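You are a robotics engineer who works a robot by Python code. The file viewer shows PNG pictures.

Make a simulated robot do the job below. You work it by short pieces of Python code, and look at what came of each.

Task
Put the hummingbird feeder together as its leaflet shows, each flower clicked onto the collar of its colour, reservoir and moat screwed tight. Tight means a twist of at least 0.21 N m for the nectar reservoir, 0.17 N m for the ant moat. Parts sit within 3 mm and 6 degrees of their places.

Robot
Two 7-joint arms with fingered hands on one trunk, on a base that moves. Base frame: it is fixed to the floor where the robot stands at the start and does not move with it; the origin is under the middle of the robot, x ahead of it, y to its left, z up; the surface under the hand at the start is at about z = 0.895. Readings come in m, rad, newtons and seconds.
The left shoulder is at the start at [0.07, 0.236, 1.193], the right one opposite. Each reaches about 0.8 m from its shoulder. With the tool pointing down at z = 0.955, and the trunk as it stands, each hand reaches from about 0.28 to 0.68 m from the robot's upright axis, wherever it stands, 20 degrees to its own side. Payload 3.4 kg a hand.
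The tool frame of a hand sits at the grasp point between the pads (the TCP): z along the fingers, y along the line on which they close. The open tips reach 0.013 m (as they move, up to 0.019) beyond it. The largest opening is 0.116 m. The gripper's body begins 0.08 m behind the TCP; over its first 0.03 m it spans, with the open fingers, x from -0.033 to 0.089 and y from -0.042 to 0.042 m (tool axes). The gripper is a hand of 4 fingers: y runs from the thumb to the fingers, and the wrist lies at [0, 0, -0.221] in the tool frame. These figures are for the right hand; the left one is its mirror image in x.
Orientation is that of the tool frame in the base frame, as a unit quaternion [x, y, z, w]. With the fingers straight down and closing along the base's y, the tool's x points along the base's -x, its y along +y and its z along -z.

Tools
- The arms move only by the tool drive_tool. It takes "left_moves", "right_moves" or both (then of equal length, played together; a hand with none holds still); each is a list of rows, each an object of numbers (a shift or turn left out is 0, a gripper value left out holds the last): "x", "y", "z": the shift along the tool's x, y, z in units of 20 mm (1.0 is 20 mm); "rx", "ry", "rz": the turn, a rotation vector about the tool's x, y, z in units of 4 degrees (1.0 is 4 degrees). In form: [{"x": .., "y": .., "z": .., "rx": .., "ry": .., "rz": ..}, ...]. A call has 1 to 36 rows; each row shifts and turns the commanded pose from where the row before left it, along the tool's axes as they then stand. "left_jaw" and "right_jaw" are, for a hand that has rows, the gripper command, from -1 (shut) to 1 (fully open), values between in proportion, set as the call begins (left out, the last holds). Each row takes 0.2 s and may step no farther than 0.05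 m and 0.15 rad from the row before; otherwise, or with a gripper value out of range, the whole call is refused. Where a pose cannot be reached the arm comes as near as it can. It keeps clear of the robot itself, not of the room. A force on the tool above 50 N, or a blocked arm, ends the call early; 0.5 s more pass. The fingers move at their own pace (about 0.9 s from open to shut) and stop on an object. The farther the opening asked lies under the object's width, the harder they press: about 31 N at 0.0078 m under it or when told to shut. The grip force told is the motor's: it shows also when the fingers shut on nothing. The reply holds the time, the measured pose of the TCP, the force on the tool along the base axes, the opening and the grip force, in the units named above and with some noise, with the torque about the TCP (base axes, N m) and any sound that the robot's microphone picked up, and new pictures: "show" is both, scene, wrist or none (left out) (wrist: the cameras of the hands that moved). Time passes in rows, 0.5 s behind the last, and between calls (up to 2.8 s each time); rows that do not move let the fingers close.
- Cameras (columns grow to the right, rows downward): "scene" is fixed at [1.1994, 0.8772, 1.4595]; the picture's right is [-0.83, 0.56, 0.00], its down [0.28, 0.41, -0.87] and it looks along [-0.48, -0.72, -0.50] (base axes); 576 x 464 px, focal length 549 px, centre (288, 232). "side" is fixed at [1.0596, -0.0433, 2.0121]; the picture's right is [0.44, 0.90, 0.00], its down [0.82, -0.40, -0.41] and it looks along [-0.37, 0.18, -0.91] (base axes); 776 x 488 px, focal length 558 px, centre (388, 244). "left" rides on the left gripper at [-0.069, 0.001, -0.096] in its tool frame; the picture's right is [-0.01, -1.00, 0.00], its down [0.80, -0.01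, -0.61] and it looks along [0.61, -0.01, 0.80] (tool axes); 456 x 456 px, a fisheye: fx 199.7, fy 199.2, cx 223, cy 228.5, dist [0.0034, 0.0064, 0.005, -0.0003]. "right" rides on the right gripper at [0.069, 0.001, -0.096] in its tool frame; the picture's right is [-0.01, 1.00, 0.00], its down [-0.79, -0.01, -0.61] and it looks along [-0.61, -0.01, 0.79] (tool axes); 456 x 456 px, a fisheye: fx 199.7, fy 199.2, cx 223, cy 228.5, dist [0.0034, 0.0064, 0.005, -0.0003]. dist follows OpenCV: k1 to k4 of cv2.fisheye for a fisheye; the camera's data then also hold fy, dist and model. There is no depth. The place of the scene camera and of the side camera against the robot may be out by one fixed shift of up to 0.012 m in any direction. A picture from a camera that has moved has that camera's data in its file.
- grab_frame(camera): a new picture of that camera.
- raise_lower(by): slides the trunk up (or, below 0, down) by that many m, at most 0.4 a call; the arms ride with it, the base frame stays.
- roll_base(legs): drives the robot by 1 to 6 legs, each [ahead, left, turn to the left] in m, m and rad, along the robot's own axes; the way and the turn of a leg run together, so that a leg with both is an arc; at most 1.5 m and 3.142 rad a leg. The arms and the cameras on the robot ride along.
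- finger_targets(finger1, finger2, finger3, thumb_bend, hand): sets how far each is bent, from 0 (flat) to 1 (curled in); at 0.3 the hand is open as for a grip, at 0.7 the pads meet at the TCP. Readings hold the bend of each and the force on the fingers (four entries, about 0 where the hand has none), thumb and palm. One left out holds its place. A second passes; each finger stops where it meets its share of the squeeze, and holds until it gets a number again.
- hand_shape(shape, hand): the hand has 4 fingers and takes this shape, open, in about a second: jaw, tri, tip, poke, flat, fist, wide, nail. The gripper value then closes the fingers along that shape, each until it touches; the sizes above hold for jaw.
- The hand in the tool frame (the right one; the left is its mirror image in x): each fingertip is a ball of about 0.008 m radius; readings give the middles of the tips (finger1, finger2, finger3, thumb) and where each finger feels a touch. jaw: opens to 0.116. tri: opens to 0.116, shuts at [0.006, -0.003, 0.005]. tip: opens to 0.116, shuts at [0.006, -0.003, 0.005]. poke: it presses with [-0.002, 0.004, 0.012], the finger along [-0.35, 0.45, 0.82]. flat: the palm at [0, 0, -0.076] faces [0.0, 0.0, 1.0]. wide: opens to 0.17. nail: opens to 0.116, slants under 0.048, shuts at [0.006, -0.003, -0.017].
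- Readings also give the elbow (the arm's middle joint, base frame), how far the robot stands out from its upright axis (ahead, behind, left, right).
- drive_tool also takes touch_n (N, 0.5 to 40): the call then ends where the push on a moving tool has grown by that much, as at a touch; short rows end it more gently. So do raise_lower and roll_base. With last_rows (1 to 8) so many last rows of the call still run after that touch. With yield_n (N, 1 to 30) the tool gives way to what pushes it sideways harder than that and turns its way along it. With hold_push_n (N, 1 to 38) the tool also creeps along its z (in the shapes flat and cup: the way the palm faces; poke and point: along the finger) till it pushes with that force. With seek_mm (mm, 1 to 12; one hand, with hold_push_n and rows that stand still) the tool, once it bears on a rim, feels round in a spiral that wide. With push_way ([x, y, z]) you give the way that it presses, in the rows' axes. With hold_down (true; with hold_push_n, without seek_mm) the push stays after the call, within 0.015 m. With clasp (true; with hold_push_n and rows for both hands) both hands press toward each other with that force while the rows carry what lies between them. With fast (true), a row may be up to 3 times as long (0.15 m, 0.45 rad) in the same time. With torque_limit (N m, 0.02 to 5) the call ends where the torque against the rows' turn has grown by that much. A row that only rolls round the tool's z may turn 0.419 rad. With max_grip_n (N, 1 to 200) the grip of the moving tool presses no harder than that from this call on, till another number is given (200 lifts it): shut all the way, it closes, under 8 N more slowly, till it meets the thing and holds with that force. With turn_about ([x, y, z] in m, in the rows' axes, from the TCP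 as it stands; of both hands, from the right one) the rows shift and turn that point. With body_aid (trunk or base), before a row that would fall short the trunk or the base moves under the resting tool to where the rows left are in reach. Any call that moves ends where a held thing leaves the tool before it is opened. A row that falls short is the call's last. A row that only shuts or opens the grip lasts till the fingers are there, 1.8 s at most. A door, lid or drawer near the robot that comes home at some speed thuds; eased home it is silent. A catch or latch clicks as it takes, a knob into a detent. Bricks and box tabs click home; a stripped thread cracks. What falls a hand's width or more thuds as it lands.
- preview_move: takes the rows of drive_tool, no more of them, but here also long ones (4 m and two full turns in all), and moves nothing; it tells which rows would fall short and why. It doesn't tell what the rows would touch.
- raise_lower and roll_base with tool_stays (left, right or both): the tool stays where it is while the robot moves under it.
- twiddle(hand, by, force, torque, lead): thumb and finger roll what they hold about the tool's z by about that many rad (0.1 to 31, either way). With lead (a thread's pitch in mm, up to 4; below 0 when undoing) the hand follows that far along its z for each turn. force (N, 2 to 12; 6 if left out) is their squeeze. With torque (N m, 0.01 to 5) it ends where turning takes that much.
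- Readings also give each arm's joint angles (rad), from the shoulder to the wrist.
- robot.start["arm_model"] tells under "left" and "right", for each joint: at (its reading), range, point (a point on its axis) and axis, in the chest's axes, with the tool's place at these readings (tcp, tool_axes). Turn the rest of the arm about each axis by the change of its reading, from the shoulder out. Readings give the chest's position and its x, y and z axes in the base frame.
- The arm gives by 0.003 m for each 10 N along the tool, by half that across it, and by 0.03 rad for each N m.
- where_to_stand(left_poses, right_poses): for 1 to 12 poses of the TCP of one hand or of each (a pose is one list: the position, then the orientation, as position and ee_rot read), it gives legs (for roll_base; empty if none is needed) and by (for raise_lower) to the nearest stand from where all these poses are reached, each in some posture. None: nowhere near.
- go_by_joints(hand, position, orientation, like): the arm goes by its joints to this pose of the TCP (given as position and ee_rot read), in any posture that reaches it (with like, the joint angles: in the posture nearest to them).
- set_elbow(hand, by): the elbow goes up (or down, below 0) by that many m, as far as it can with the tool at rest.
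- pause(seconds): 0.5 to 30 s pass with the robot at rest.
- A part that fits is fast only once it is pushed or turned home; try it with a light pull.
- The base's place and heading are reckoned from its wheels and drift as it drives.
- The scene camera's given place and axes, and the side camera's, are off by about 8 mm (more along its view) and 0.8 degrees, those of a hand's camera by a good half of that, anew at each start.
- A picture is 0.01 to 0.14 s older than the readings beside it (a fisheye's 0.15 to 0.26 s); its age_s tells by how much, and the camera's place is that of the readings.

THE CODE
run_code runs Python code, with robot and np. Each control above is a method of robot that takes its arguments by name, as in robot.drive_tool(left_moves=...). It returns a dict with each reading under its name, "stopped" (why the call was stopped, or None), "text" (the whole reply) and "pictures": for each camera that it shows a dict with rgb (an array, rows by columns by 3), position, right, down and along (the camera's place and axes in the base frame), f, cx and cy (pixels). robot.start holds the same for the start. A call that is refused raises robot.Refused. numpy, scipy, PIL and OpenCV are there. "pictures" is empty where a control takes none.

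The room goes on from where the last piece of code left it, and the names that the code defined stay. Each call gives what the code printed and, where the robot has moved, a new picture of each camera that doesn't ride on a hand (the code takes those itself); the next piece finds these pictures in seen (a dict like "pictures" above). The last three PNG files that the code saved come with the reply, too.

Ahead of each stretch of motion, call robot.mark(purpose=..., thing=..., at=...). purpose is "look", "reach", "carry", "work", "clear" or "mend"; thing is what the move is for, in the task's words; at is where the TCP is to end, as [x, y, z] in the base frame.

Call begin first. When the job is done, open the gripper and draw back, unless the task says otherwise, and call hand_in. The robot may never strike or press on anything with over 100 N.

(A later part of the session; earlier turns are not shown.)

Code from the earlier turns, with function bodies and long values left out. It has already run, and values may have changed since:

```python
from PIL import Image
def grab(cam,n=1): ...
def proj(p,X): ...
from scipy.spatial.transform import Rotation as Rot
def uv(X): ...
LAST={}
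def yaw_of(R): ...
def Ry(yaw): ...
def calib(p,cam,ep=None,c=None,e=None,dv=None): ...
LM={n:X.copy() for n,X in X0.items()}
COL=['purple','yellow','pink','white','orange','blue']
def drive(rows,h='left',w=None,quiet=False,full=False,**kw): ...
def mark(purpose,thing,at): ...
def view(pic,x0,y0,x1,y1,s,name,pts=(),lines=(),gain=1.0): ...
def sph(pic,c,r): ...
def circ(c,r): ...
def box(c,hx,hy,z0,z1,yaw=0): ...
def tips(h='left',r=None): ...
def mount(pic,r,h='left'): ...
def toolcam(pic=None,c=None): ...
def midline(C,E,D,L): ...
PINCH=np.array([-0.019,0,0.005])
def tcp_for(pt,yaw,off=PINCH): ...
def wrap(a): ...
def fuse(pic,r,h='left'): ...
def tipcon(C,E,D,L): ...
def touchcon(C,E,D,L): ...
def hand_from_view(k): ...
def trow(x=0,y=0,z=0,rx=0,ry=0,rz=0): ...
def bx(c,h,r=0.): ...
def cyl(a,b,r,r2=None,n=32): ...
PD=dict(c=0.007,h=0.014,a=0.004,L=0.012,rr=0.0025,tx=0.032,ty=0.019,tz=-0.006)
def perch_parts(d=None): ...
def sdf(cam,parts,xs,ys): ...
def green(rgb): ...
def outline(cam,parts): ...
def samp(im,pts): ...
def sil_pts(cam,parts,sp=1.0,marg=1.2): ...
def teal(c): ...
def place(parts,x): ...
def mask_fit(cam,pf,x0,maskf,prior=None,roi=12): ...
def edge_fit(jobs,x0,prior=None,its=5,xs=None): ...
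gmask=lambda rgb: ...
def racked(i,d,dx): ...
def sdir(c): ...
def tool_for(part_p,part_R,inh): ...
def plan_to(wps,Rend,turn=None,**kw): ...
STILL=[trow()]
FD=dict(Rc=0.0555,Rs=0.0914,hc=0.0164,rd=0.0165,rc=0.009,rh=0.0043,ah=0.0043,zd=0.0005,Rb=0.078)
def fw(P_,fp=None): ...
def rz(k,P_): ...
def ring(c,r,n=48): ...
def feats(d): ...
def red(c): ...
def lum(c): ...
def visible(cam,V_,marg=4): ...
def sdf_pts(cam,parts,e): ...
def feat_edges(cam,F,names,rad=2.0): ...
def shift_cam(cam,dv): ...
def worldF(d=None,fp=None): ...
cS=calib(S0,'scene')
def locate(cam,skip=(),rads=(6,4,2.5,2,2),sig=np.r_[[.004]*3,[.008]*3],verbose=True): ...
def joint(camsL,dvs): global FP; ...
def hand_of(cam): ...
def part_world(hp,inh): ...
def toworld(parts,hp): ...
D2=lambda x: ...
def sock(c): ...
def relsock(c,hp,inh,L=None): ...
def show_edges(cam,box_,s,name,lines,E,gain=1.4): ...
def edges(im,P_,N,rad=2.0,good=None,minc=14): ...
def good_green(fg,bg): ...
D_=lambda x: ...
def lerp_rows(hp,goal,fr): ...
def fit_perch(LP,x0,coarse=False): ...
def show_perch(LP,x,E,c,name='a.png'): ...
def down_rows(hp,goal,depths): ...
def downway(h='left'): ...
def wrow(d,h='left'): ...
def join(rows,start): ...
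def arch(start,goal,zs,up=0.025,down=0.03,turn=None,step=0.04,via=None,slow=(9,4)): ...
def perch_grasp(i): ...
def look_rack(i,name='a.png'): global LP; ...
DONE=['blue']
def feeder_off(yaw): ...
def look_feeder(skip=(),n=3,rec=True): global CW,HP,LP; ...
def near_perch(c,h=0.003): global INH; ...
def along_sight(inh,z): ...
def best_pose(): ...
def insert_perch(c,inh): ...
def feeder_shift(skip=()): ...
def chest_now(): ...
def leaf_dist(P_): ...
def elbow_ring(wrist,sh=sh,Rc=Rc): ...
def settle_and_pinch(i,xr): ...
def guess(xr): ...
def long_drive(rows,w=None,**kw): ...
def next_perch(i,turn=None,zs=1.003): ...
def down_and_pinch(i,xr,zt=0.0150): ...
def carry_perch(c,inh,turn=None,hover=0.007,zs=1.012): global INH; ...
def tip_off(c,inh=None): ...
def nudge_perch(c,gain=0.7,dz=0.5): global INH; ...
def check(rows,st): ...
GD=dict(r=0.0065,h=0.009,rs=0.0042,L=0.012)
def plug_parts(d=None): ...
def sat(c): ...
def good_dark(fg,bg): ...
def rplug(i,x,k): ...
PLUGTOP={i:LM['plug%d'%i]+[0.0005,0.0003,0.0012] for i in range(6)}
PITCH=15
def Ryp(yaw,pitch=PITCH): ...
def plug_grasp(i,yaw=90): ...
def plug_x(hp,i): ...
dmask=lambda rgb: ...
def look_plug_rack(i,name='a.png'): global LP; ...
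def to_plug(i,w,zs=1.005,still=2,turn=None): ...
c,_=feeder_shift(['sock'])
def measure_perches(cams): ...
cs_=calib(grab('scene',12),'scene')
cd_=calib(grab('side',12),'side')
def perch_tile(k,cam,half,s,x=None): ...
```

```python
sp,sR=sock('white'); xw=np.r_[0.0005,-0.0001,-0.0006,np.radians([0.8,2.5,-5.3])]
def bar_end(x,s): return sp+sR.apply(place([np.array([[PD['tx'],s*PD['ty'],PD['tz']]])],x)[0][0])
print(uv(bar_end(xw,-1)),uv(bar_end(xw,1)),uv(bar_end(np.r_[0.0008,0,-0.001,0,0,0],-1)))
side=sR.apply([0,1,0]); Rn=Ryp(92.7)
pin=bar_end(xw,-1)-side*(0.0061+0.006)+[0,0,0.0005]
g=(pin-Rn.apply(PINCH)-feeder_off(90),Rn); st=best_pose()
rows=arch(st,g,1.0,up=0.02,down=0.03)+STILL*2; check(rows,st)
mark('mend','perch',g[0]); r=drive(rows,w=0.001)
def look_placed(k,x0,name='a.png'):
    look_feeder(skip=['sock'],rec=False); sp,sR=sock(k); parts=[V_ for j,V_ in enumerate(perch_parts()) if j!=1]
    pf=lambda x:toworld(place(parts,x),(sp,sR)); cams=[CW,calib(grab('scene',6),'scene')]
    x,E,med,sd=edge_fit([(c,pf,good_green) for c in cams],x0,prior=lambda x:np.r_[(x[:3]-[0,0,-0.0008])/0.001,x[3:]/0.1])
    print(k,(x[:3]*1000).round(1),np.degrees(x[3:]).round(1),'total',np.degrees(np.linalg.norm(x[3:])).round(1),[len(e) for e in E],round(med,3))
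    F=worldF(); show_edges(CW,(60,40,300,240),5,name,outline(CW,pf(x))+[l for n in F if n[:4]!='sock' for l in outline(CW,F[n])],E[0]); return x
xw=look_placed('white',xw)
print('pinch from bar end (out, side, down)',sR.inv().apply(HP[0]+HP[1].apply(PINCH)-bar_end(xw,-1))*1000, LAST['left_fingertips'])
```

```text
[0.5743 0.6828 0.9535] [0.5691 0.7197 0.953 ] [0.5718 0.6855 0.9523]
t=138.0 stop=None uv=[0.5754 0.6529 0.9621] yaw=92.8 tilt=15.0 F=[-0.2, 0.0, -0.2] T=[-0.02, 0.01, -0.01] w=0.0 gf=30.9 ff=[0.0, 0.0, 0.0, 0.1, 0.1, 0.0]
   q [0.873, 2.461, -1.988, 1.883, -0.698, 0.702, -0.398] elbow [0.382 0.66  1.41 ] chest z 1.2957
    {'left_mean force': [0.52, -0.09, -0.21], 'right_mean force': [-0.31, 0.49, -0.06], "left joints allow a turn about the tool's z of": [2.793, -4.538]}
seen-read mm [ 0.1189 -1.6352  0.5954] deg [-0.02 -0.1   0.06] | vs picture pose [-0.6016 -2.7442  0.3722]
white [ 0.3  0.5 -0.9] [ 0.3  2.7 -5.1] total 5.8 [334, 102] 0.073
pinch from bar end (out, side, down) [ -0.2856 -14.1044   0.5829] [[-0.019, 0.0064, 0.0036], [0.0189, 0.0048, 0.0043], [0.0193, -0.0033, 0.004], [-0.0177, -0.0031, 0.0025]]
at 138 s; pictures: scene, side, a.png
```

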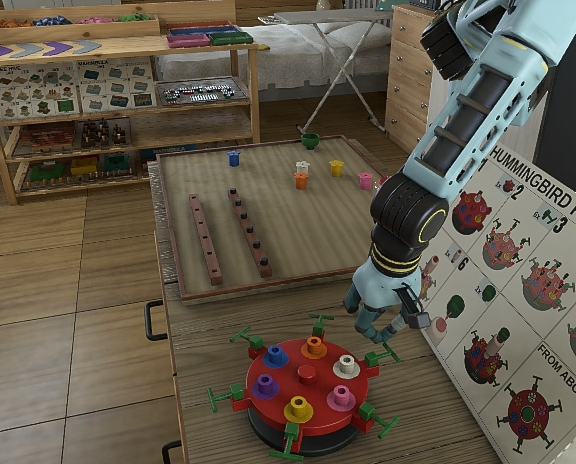

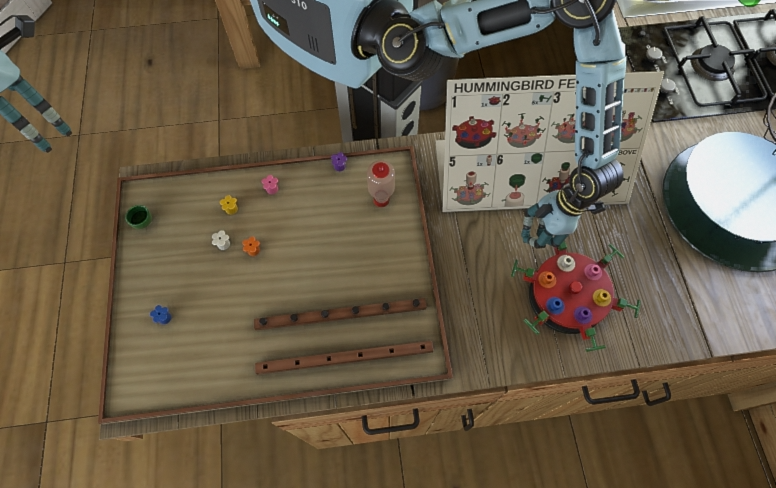

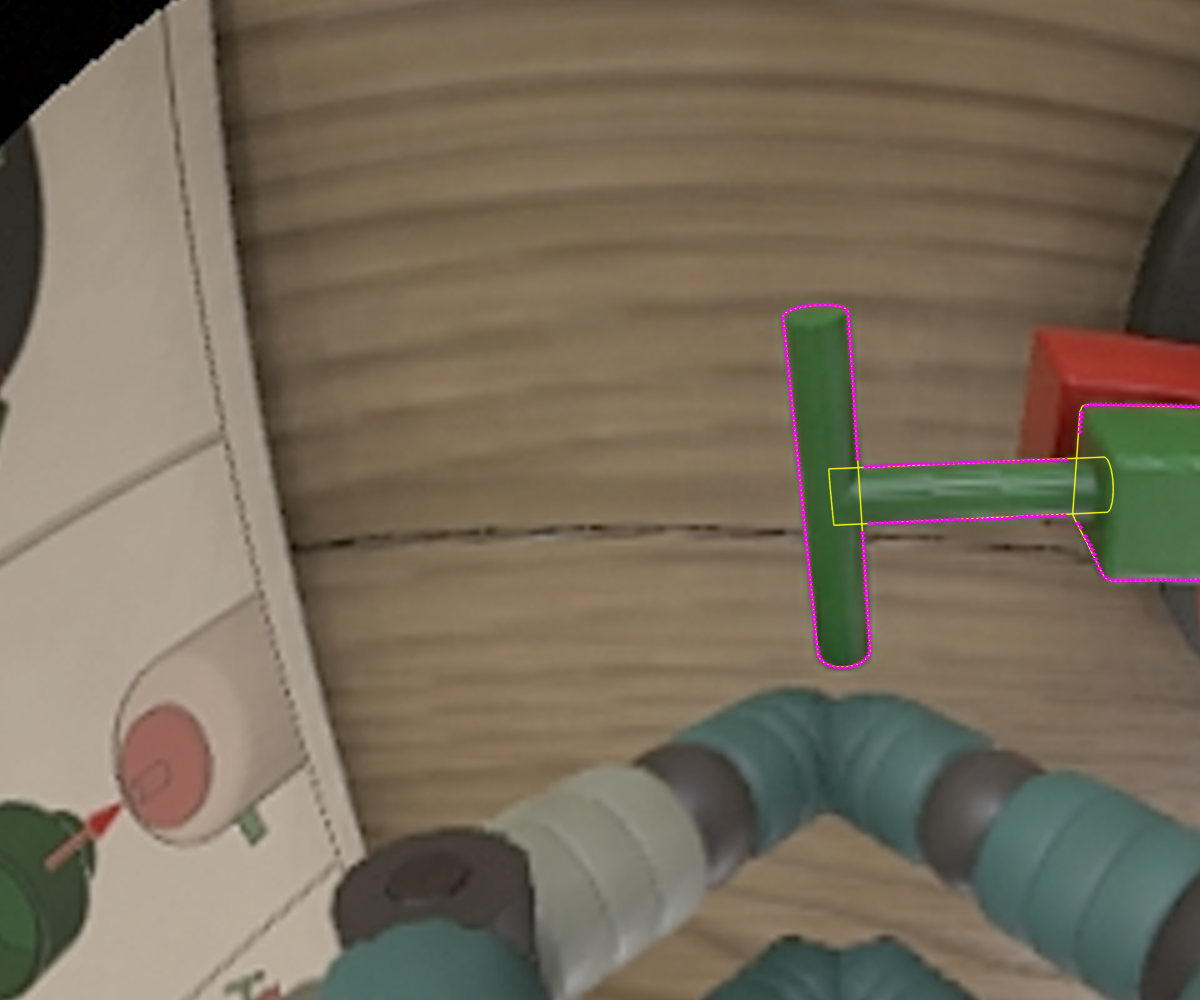

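```python
r=drive([wrow(side*3+[0,0,-1.0]),wrow(side*2.4),wrow(side*1.5),wrow(side*1.1)]+STILL*2)
xw=look_placed('white',xw+np.r_[0,0,0,0,0,np.radians(3)])
print('pinch from bar end (out, side, down)',sR.inv().apply(HP[0]+HP[1].apply(PINCH)-bar_end(xw,-1))*1000)
```

```text
t=139.3 stop=None uv=[0.5751 0.6633 0.9637] yaw=92.8 tilt=15.0 F=[-0.4, 0.7, 0.6] T=[0.05, 0.03, -0.02] w=0.0 gf=31.0 ff=[0.1, 0.0, 0.0, 0.0, 0.0, 0.0]
   q [0.887, 2.463, -1.998, 1.857, -0.693, 0.721, -0.421] elbow [0.384 0.664 1.41 ] chest z 1.2957
    {'left_mean force': [0.44, 0.0, 0.27], 'right_mean force': [-0.14, -0.11, -0.32], "left joints allow a turn about the tool's z of": [2.793, -4.538]}
seen-read mm [ 0.3139 -3.3893 -0.2936] deg [-0.2  -0.2   0.18] | vs picture pose [-0.489  -3.2205  0.4313]
white [ 0.5  0.3 -1. ] [ 0.5  0.7 -2. ] total 2.2 [311, 99] 0.067
pinch from bar end (out, side, down) [-2.2037 -8.166  -0.0724]
at 139 s; pictures: scene, side, a.png
```

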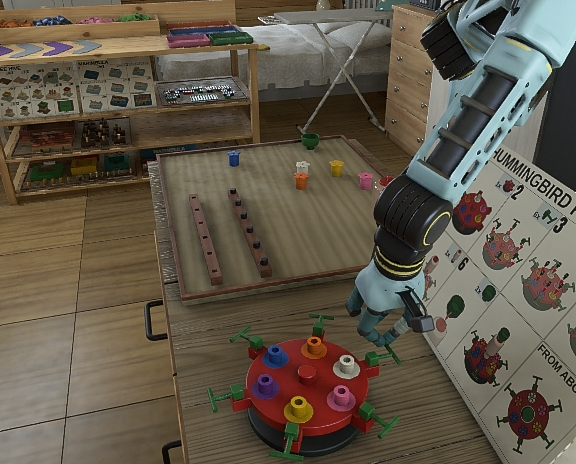

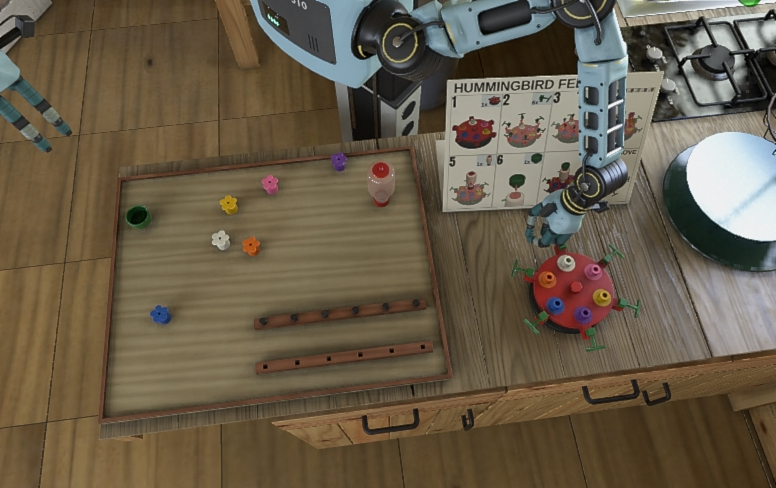

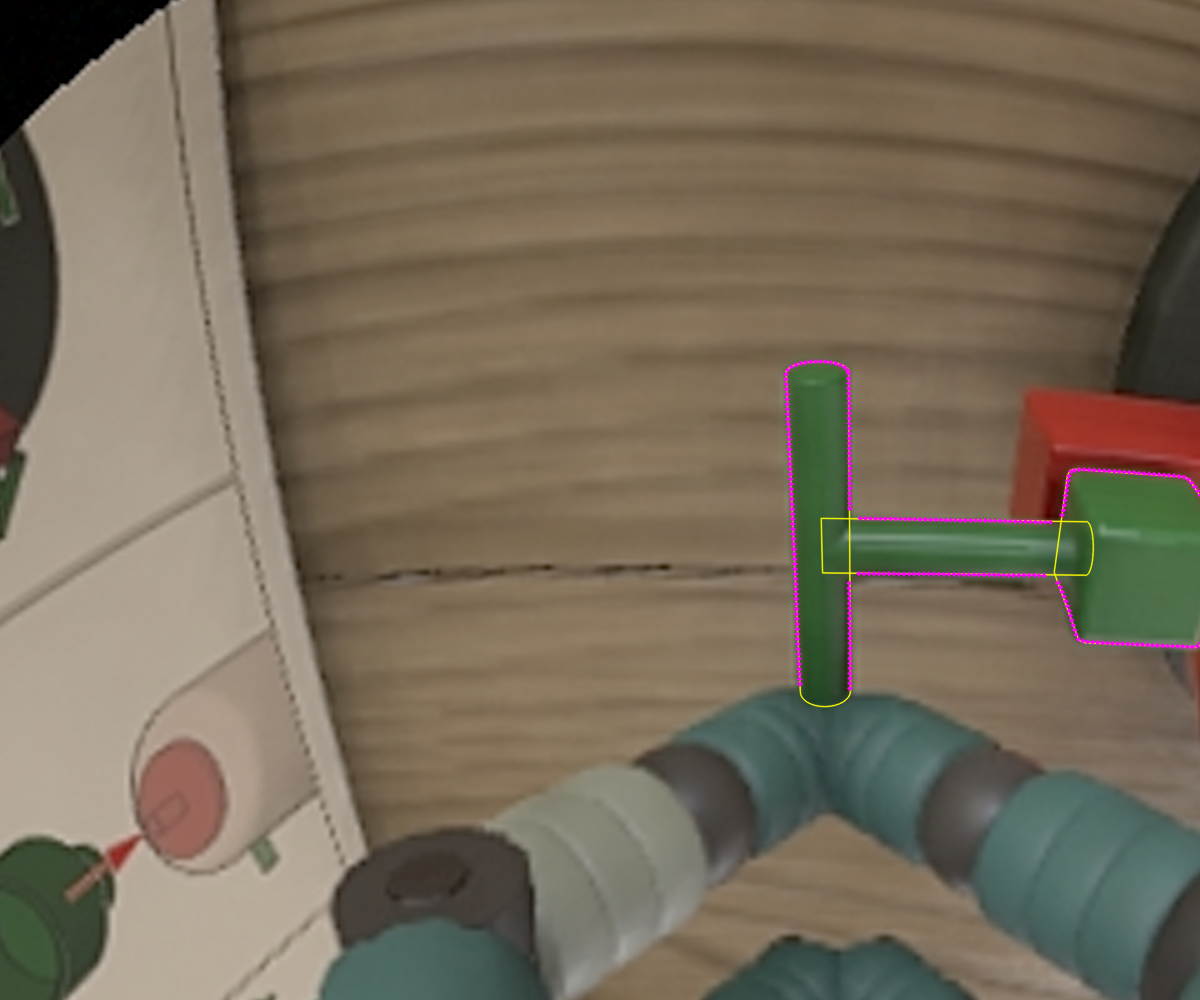

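```python
def fit_placed(k,cams,x0=np.r_[0.0008,0,-0.001,0,0,0],name=None):
    sp,sR=sock(k); parts=[V_ for j,V_ in enumerate(perch_parts()) if j!=1]
    pf=lambda x:toworld(place(parts,x),(sp,sR))
    x,E,med,sd=edge_fit([(c,pf,good_green) for c in cams],x0,prior=lambda x:np.r_[(x[:3]-[0,0,-0.0008])/0.001,x[3:]/0.1])
    print(k,(x[:3]*1000).round(1),np.degrees(x[3:]).round(1),'total',np.degrees(np.linalg.norm(x[3:])).round(1),[len(e) for e in E],round(med,3))
    if name: show_edges(cams[0],(0,0,456,300),3.5,name,outline(cams[0],pf(x)),E[0])
    return x
fit_placed('pink',[CW,cs_,cd_],np.r_[0.001,0,-0.0014,np.radians([-2.6,-3.3,-.9])],'a.png');
```

```text
pink [ 1.1 -0.1 -1.4] [-2.6 -3.3 -0.9] total 4.3 [0, 130, 59] 0.11
at 139 s; pictures: a.png
```

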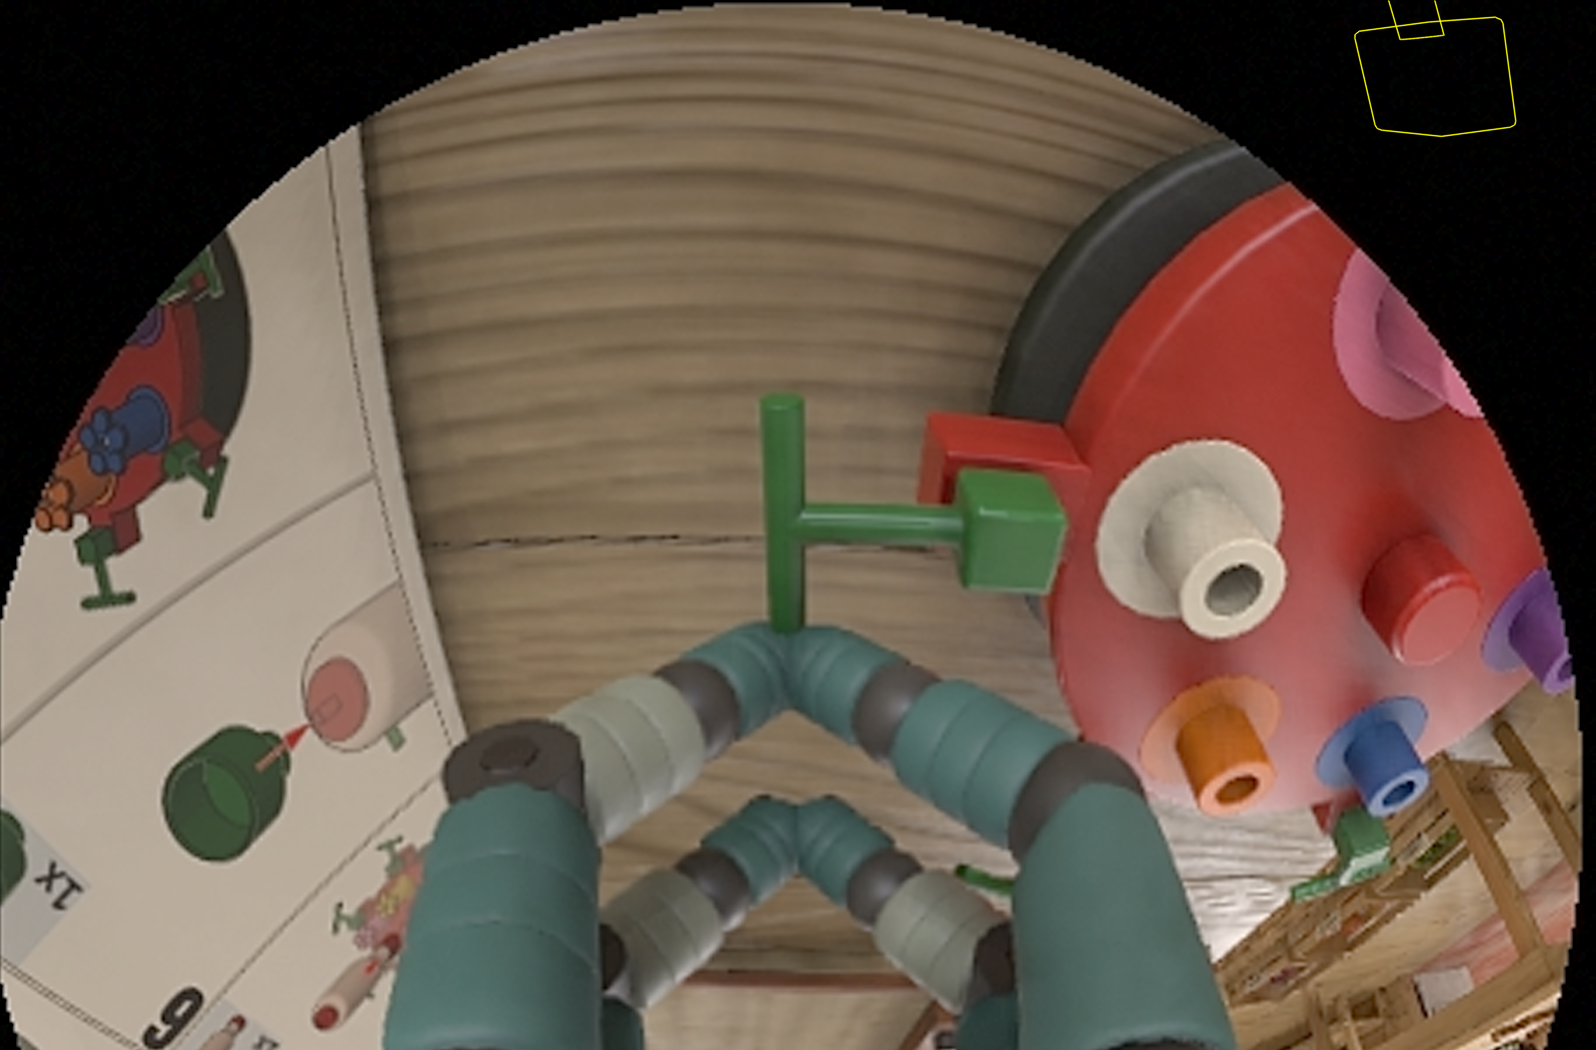

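```python
sp,sR=sock('white'); cs2=calib(grab('scene',8),'scene'); cd2=calib(grab('side',8),'side')
kk=['c','h','rr','tx','ty','tz']
def pf(x): return toworld(place([V_ for j,V_ in enumerate(perch_parts(dict(PD,**dict(zip(kk,x[6:]))))) if j!=1],x),(sp,sR))
x0=np.r_[xw,[PD[k] for k in kk]]
x,E,med,sd=edge_fit([(c,pf,good_green) for c in (CW,cs2)],x0,prior=lambda x:np.r_[(x[:3]-[0,0,-0.0008])/0.002,x[3:6]/0.1,(x[6:]-x0[6:])/0.002],xs=np.r_[[1e-3]*3,[.03]*3,[1e-3]*6])
print((x[:3]*1000).round(2),np.degrees(x[3:6]).round(1),dict(zip(kk,(x[6:]*1000).round(2))),np.degrees(sd[3:6]).round(2),(sd[6:]*1000).round(2),med)
show_edges(CW,(205,100,325,190),12,'a.png',outline(CW,pf(x)),E[0]);
```

```text
[ 0.31  0.37 -0.75] [ 0.4 -0.7 -1.9] {'c': np.float64(6.58), 'h': np.float64(14.1), 'rr': np.float64(2.79), 'tx': np.float64(31.79), 'ty': np.float64(18.48), 'tz': np.float64(-6.56)} [0.5  0.28 0.07] [0.03 0.15 0.01 0.05 0.07 0.15] 0.04940072730943257
at 139 s; pictures: a.png
```

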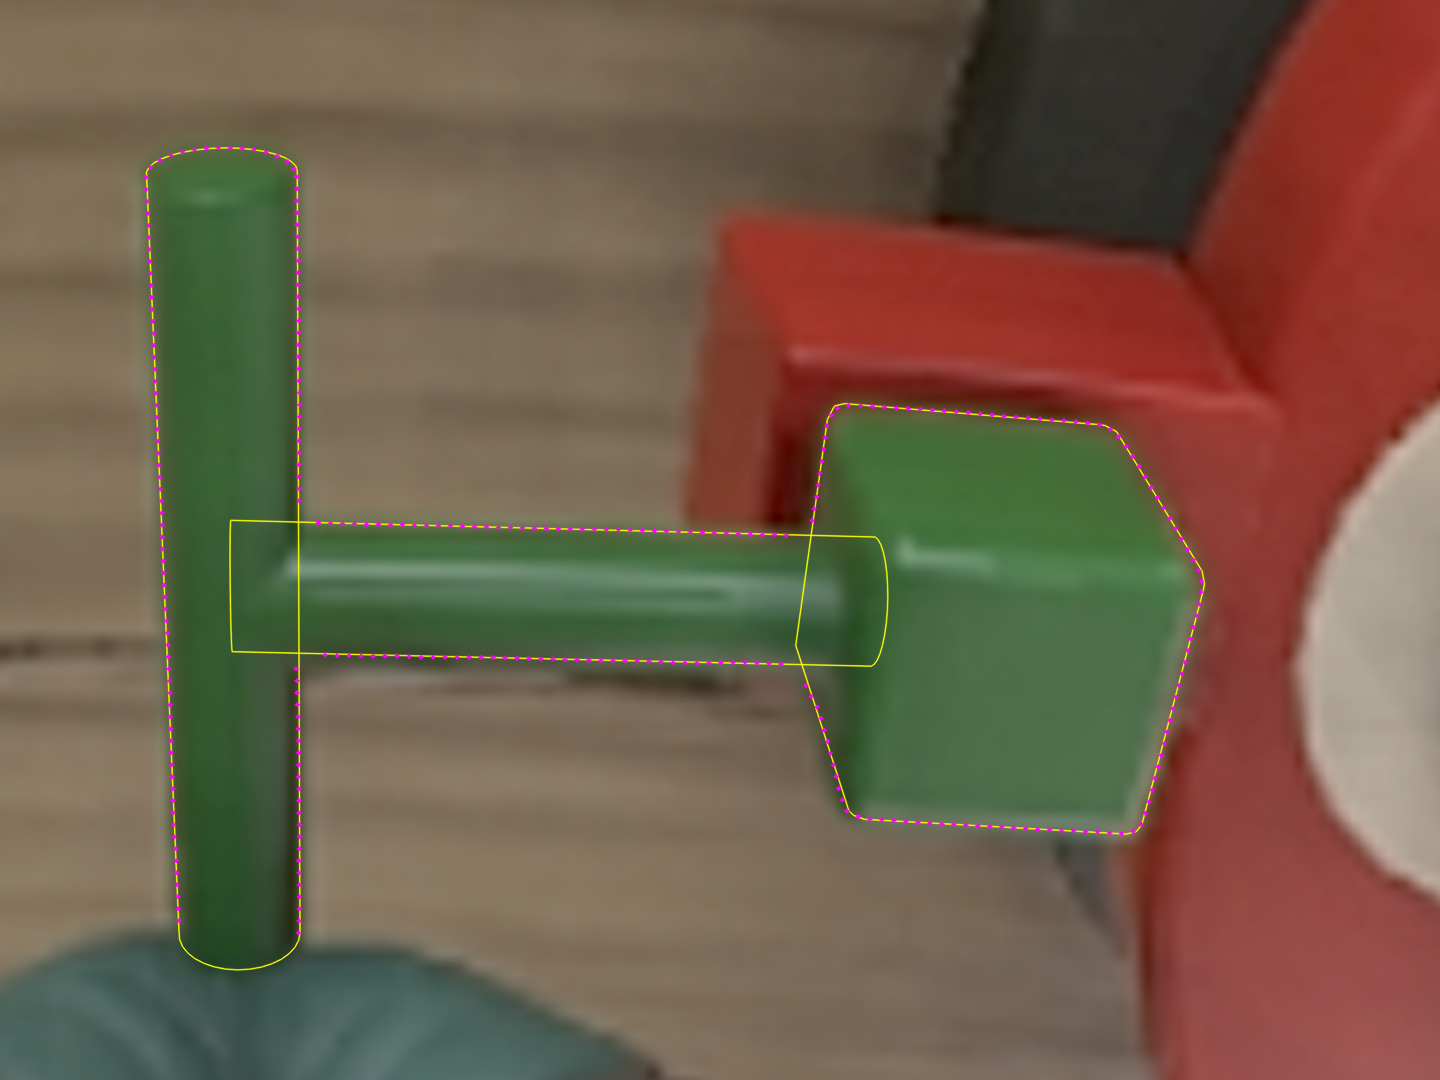

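```python
PD_OLD=dict(PD)
PD.update(h=0.014,tz=-0.0068,c=0.00662,tx=0.0318,ty=0.0185)
for k in COL: fit_placed(k,[cs2,cd2] if k!='white' else [CW,cs2])
print('free rod height, fixed cameras:')
for k in ['purple','yellow','pink','orange','blue']:
    sp,sR=sock(k)
    pf=lambda x:toworld(place([V_ for j,V_ in enumerate(perch_parts(dict(PD,tz=x[6]))) if j!=1],x),(sp,sR))
    x,E,med,sd=edge_fit([(c,pf,good_green) for c in (cs2,cd2)],np.r_[0.001,0,-0.001,0,-0.05,0,-0.0068],prior=lambda x:np.r_[(x[:3]-[0,0,-0.0008])/0.002,x[3:6]/0.1],xs=np.r_[[1e-3]*3,[.03]*3,1e-3])
    print(k,(x[:3]*1000).round(1),np.degrees(x[3:6]).round(1),(x[6]*1000).round(2),np.degrees(sd[3:6]).round(1))
```

```text
purple [ 0.5 -0.4 -0.8] [-0.2 -4.  -1.1] total 4.2 [125, 84] 0.093
yellow [ 1.   0.3 -0.6] [ 2.  -3.1 -0.5] total 3.7 [129, 70] 0.124
pink [ 0.9 -0.2 -1. ] [-1.8 -4.5 -0.4] total 4.9 [133, 56] 0.096
white [ 0.3  0.4 -0.8] [ 0.3 -1.3 -1.9] total 2.3 [315, 98] 0.057
orange [ 0.9 -0.5 -0. ] [ 0.9 -2.9 -0.6] total 3.1 [82, 76] 0.106
blue [ 0.3  0.3 -1.4] [-0.5 -4.5  0.2] total 4.6 [92, 77] 0.123
free rod height, fixed cameras:
purple [ 0.4 -0.4 -0.7] [-0.1 -4.8 -1.2] -7.24 [0.7 0.6 0.2]
yellow [ 1.1  0.4 -0.6] [ 1.2 -2.3 -0.3] -6.15 [0.5 1.9 0.2]
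pink [ 0.9 -0.3 -0.9] [-2.  -4.  -0.4] -6.49 [0.6 0.7 0.3]
orange [ 1.2 -0.5 -0. ] [ 0.9 -1.1 -0.7] -5.7 [0.5 1.6 0.3]
blue [ 0.1  0.2 -1.4] [-0.3 -6.6 -0. ] -7.95 [0.5 1.1 0.3]
at 139 s; pictures: none, as the robot has not moved
```

```python
st=best_pose(); g=plug_grasp(5); hv=(g[0]+[0,0,0.014],g[1])
back=[wrow(-side*3),wrow(-side*5+[0,0,2])]
rows=back+arch(join(back,st),hv,0.995,up=0.02,down=0.018)+STILL*2; check(rows,st)
mark('reach','plug',g[0]); drive(rows,w=0.028)
xp=look_plug_rack(5)
```

```text
t=143.4 stop=None uv=[0.679  0.376  0.9531] yaw=89.8 tilt=15.0 F=[-0.1, 0.2, 0.4] T=[-0.02, 0.01, -0.02] w=0.028 gf=0.0 ff=[0.1, 0.1, 0.0, 0.0, 0.0, 0.1]
   q [-0.038, 2.073, -0.81, 2.046, -0.998, 0.438, 0.654] elbow [0.551 0.571 1.41 ] chest z 1.2963
    {'left_mean force': [-0.18, -0.11, -0.43], 'right_mean force': [-0.09, -0.15, -0.02], "left joints allow a turn about the tool's z of": [3.84, -3.84]}
expected [-24.1   0.5  24.1] seen [-23.56   0.26  25.31] 0.041 65
at 143 s; pictures: scene, side, a.png
```

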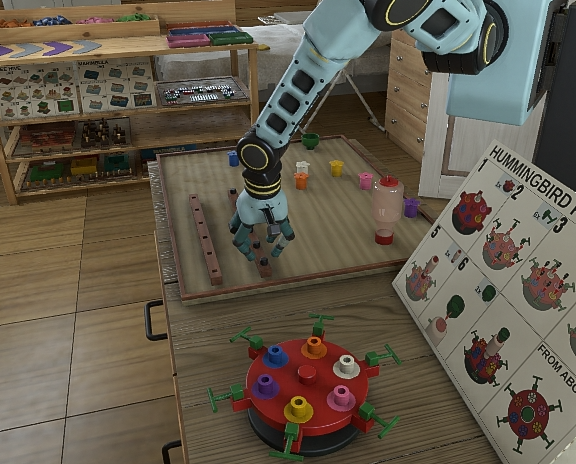

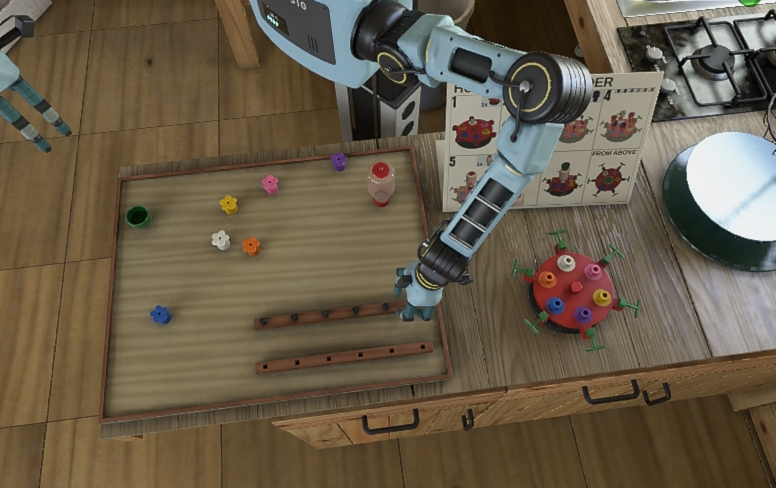

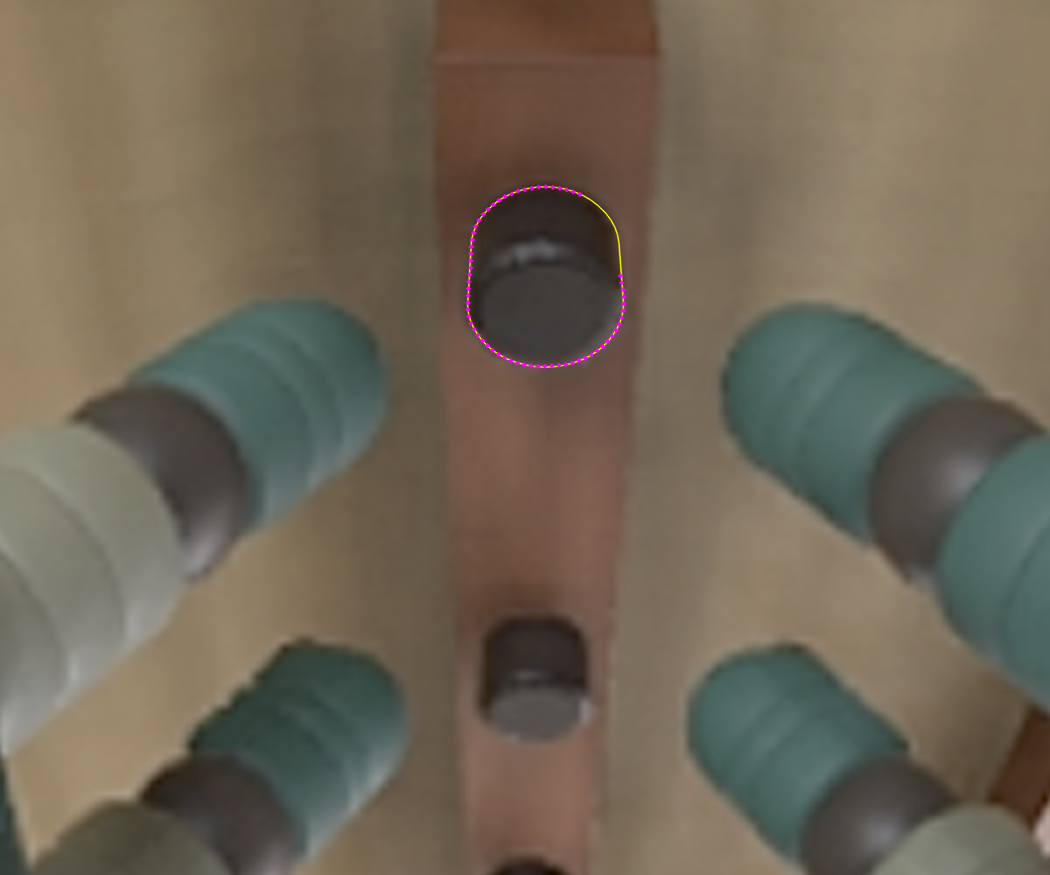

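```python
def grip_plug(i,xp,below=0.0042,w=0.0095):
    pt=xp[:3]+Rot.from_rotvec(xp[3:]).apply([0,0,-GD['h']+below]); d=(pt-[-0.0187,0.0002,0.005])*1000
    drive([trow(*(d*.45)),trow(*(d*.4)),trow(*(d*.15))]+STILL)
    r=drive(STILL*3,w=w); print(r['left_fingertips'],r['left_bend'])
    return look_plug_rack(i)
xp=grip_plug(5,xp)
```

```text
t=144.4 stop=None uv=[0.6796 0.3743 0.9382] yaw=89.8 tilt=15.0 F=[-0.1, -0.4, -0.7] T=[0.0, -0.01, 0.04] w=0.028 gf=0.2 ff=[0.1, 0.0, 0.0, 0.1, 0.0, 0.1]
   q [-0.091, 2.035, -0.782, 2.023, -1.037, 0.417, 0.677] elbow [0.557 0.57  1.398] chest z 1.2963
    {"left joints allow a turn about the tool's z of": [3.84, -4.014]}
t=146.2 stop=None uv=[0.6793 0.3745 0.9383] yaw=89.8 tilt=15.0 F=[0.1, 0.4, 0.9] T=[0.01, 0.0, 0.04] w=0.0103 gf=4.2 ff=[5.3, 0.0, 0.0, 0.0, 5.2, 0.1]
   q [-0.093, 2.037, -0.782, 2.023, -1.037, 0.417, 0.679] elbow [0.558 0.569 1.398] chest z 1.2963
    {'left_mean force': [-0.25, -0.01, 0.37], 'left_touch': [[-0.0196, 0.0079, 0.0045], None, None, [-0.0204, -0.0066, 0.0032]], 'right_mean force': [-0.26, -0.12, 0.02], "left joints allow a turn about the tool's z of": [3.84, -4.014]}
[[-0.0197, 0.0134, 0.0044], [0.0192, 0.006, 0.0022], [0.0192, -0.007, 0.0022], [-0.0187, -0.013, 0.0046]] [0.67, 0.71, 0.71, 0.66]
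expected [-21.3   0.6   9.5] seen [-20.25  -0.15  11.17] 0.028 31
at 146 s; pictures: scene, side, a.png
```

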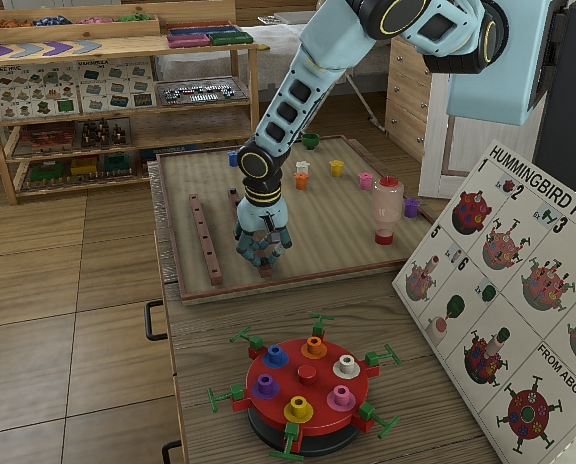

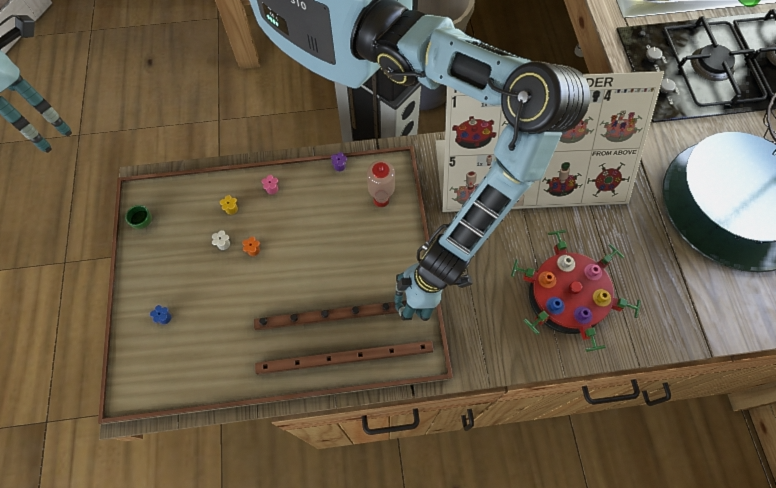

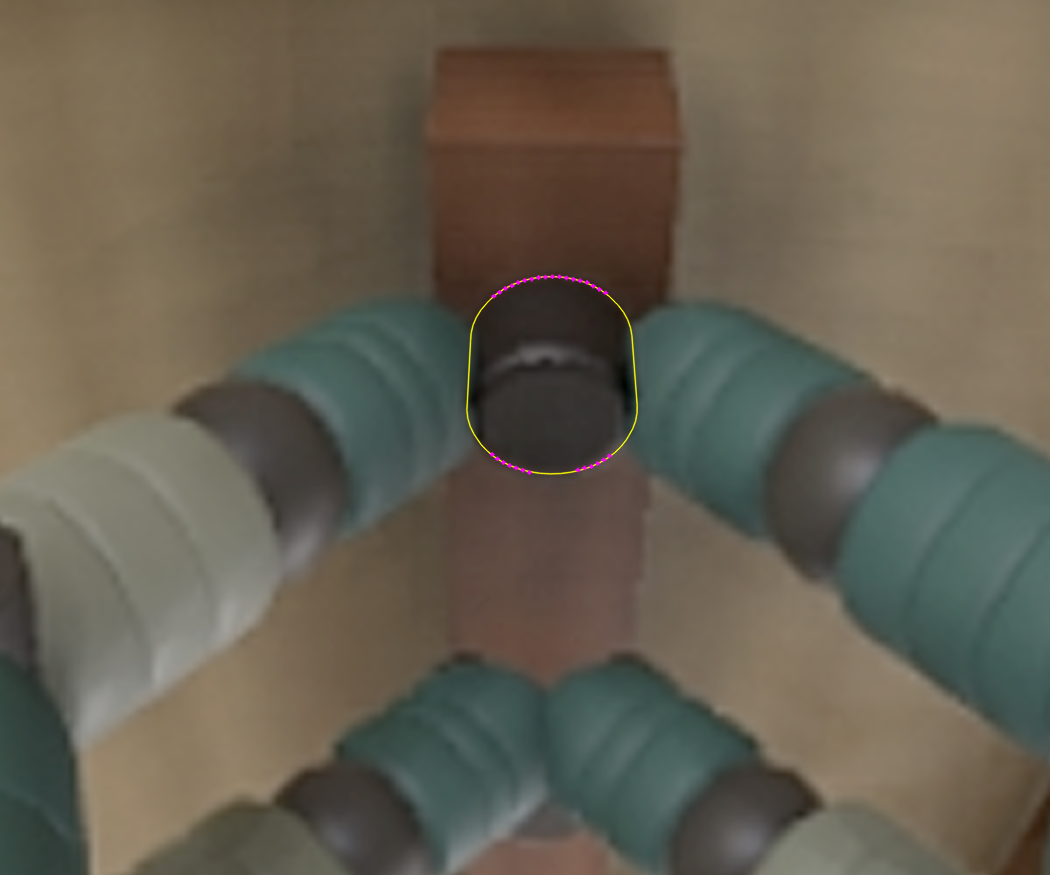

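```python
def collar(c): return fw(rz(COL.index(c),[FD['Rc'],0,FD['hc']]))
def carry_plug(c,inh,hover,yaw=90,zs=1.012):
    R=Ry(yaw); g=tool_for(collar(c)+[0,0,hover],R,inh); g=(g[0]-feeder_off(yaw),g[1])
    st=best_pose(); rows=arch(st,g,zs,up=0.035,down=0.018)+STILL*2; print(len(rows),'rows')
    check(rows+[trow(z=20)],st); mark('carry','plug',g[0]); long_drive(rows)
PLUGGED=[]
carry_plug('blue',xp,0.022)
look_feeder(skip=['sock','hole_blue'])
SP=grab('scene',8); cSP=calib(SP,'scene'); tP=toolcam(LP); F=worldF()
view(CW,100,60,360,260,5,'a.png',lines=[l for n in F if n[:4]!='sock' for l in outline(CW,F[n])],gain=1.5)
view(cSP,245,305,305,375,14,'b.png',gain=1.4,lines=outline(cSP,toworld(place(plug_parts(),xp),HP)));
```

```text
18 rows
t=150.0 stop=None uv=[0.7253 0.646  1.0036] yaw=89.9 tilt=15.1 F=[0.4, -0.5, 0.3] T=[0.0, 0.01, -0.01] w=0.0096 gf=0.4 ff=[1.2, 0.1, 0.0, 0.0, 1.3, 0.0]
   q [0.665, 2.129, -1.607, 1.412, -0.534, 0.977, -0.36] elbow [0.478 0.638 1.395] chest z 1.2975
    {'left_mean force': [-0.11, 0.02, -0.3], 'left_touch': [[-0.0196, 0.0068, 0.0046], None, None, [-0.0204, -0.007, 0.0031]], 'right_mean force': [-0.04, 0.22, 0.01], "left joints allow a turn about the tool's z of": [2.967, -4.189]}
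seen-read mm [-1.0208 -1.3167 -0.7454] deg [-0.15 -0.19  0.02] | vs picture pose [-1.6737 -2.034  -0.7873]
at 150 s; pictures: scene, side, a.png, b.png
```

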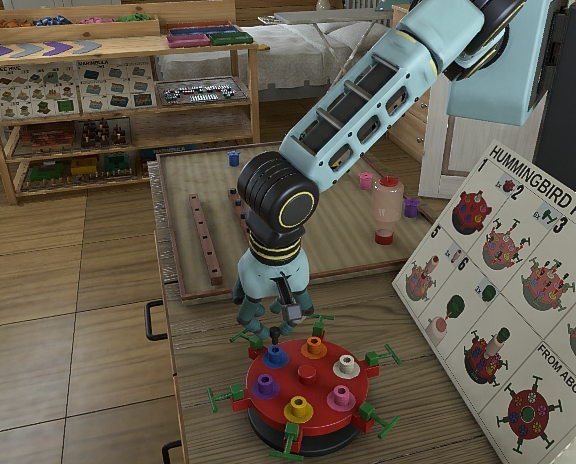

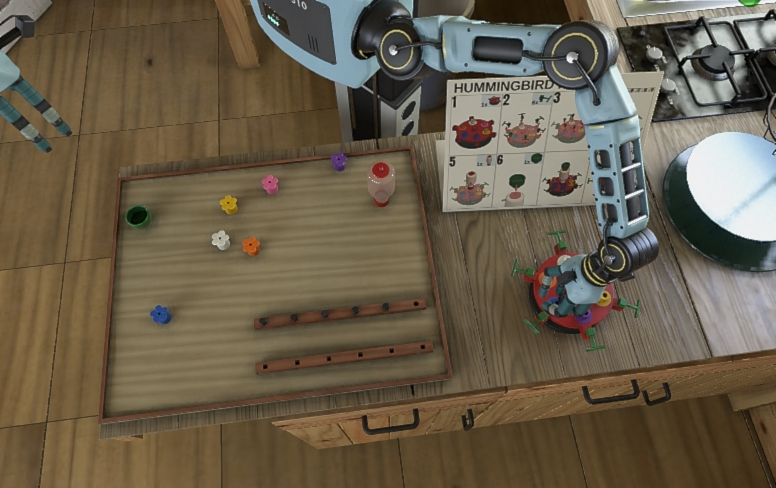

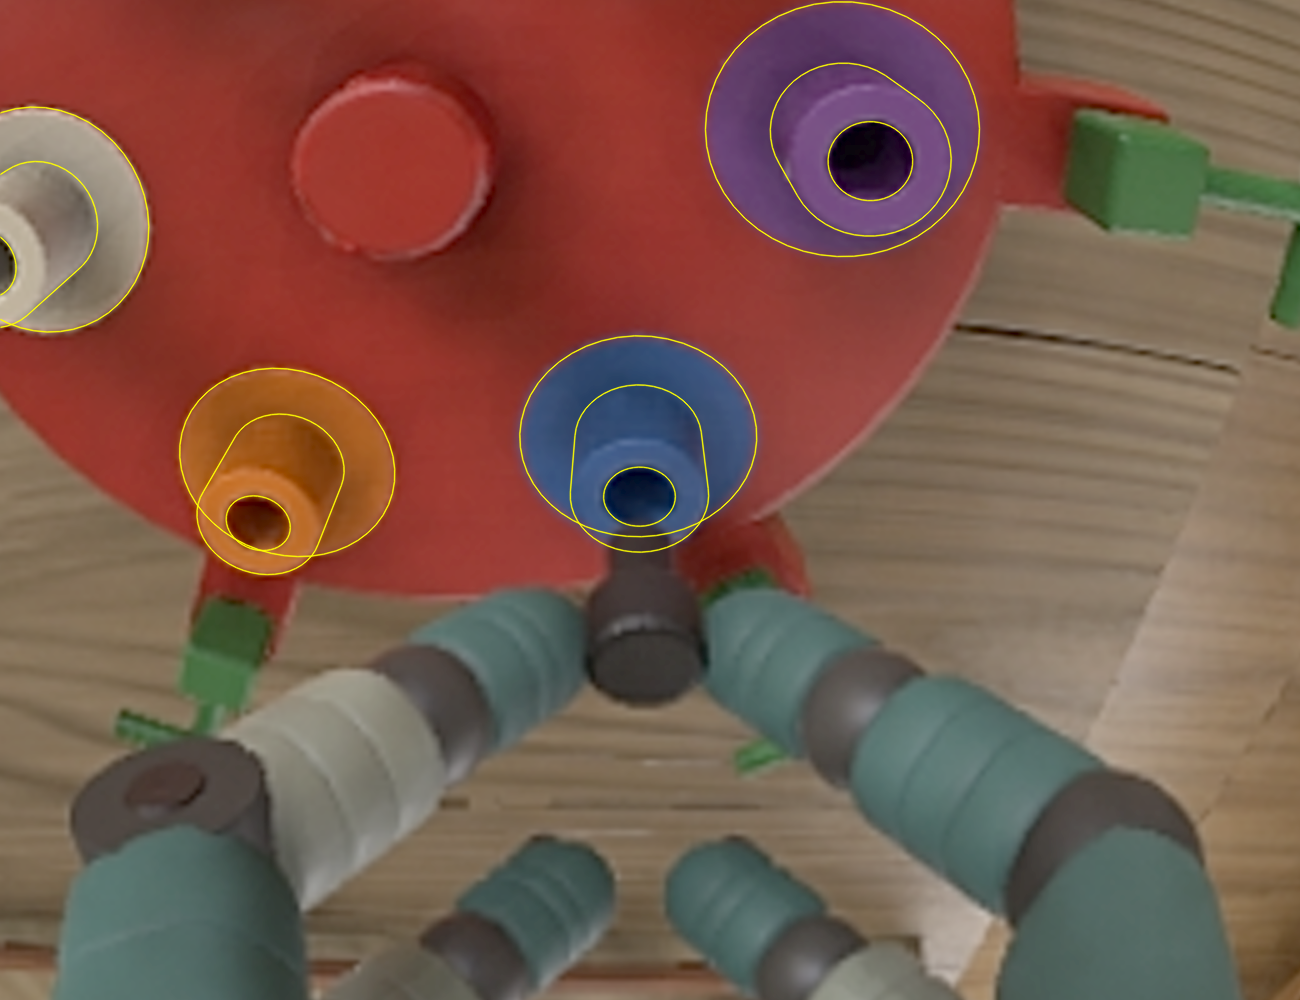

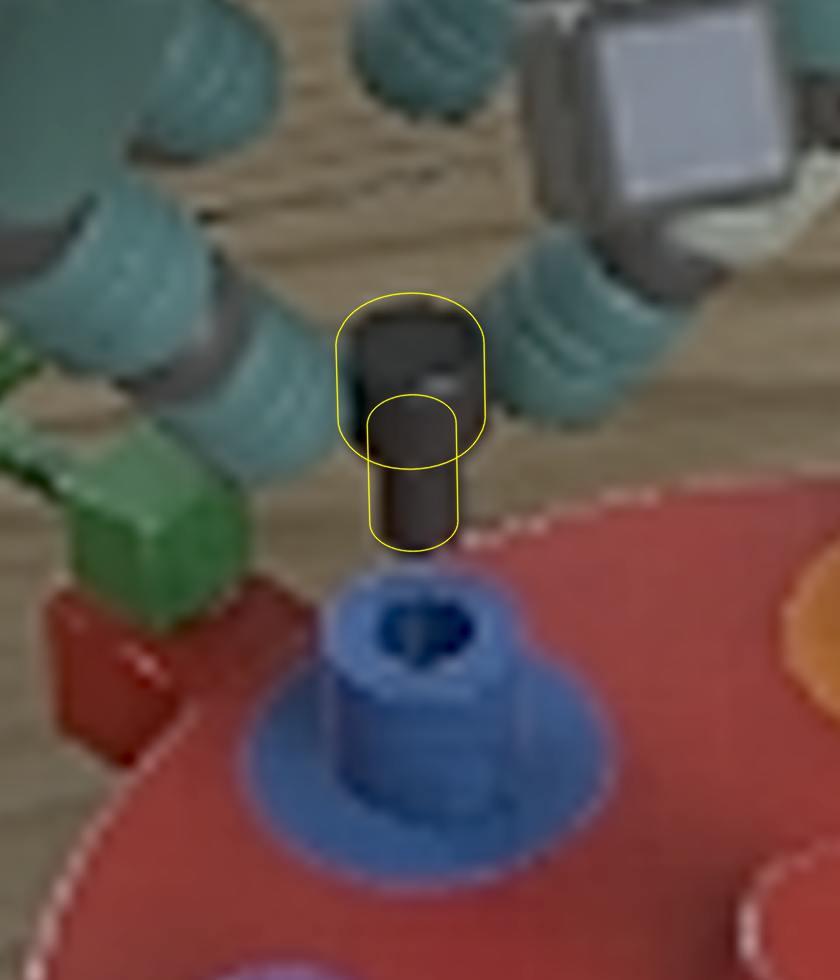

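```python
def good_plug(fg,bg): return (sat(fg)<0.33)&(fg.max(-1)<85)&~teal(bg)&((sat(bg)>sat(fg)+0.12)|(lum(bg)>lum(fg)+80))
def plug_pose(x,R0=None):   # x: position, two tilts about the plug's own x and y
    return np.r_[x[:3],(Rot.from_euler('y',-PITCH,degrees=True)*Rot.from_rotvec([x[3],x[4],0])).as_rotvec()]
def fit_plug(LP,x0,scene=None,free=False,name='a.png'):
    t=toolcam(LP)
    dd=(lambda x:dict(GD,L=x[8],rs=x[9])) if free else (lambda x:GD)
    pf=lambda x:place(plug_parts(dd(x)),plug_pose(x))
    jobs=[(t,pf,good_plug)]
    if scene is not None: jobs.append((scene,lambda x:toworld(pf(x),(HP[0]+x[5:8],HP[1])),good_plug))
    xi=np.r_[x0[:5],0,0,0,[GD['L'],GD['rs']] if free else []]
    def pr(x):
        pin=x[:3]+Rot.from_rotvec(plug_pose(x)[3:]).apply([0,0,-0.0063])
        return np.r_[(pin-[-0.0188,0,0.005])/[0.001,0.002,0.0007],x[3:5]/0.07,x[5:8]/0.0004]
    x,E,med,sd=edge_fit(jobs,xi,prior=pr,xs=np.r_[[1e-3]*3,.03,.03,[1e-3]*(len(xi)-5)])
    print('plug',(x[:3]*1000).round(2),np.degrees(x[3:5]).round(1),(x[5:]*1000).round(2),'med',round(med,3),[len(e) for e in E],'sd',(sd[:3]*1000).round(2),np.degrees(sd[3:5]).round(1))
    if name:
        F=worldF(); hole=[HP[1].inv().apply(V_-HP[0]) for k in COL for V_ in F['hole_'+k]]
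        a=show_edges(t,(195,145,260,215),12,None,outline(t,pf(x)+hole),E[0],gain=1.6)
        if scene is not None:
            q=proj(scene,HP[0]+HP[1].apply(x[:3])).round().astype(int); b=show_edges(scene,(q[0]-20,q[1]-18,q[0]+20,q[1]+24),20,None,outline(scene,jobs[1][1](x)+[V_ for k in COL for V_ in F['hole_'+k]]),E[1],gain=1.6); a=np.hstack([a,b])
        Image.fromarray(a).save(name)
    return x
def plug_off(c,x,hp=None):
    hp=hp or HP; pp,pR=part_world(hp,plug_pose(x)); R=Ry(yaw_of(hp[1])); ax=pR.apply([0,0,1])
    tip=R.inv().apply(pp+ax*GD['L']-collar(c))*1000; head=R.inv().apply(pp-collar(c))*1000; a=R.inv().apply(ax)
    print('tip from hole (ahead, side, down) mm',tip.round(2),'head',head.round(2),'lean deg',np.degrees(a[:2]).round(1)); return tip,head,np.degrees(a[:2])
xg=fit_plug(LP,np.r_[xp[:3],0,0],cSP,free=True)
GD.update(L=xg[8],rs=xg[9]); plug_off('blue',xg)
```

```text
plug [-21.26   0.07  10.99] [-1.2 -1.5] [-0.07 -0.02  0.06 11.98  4.19] med 0.064 [39, 26] sd [0.26 0.06 0.46] [0.4 2.2]
tip from hole (ahead, side, down) mm [ -0.12   0.16 -12.71] head [  0.15  -0.07 -24.69] lean deg [-1.3  1.1]
at 150 s; pictures: a.png
```

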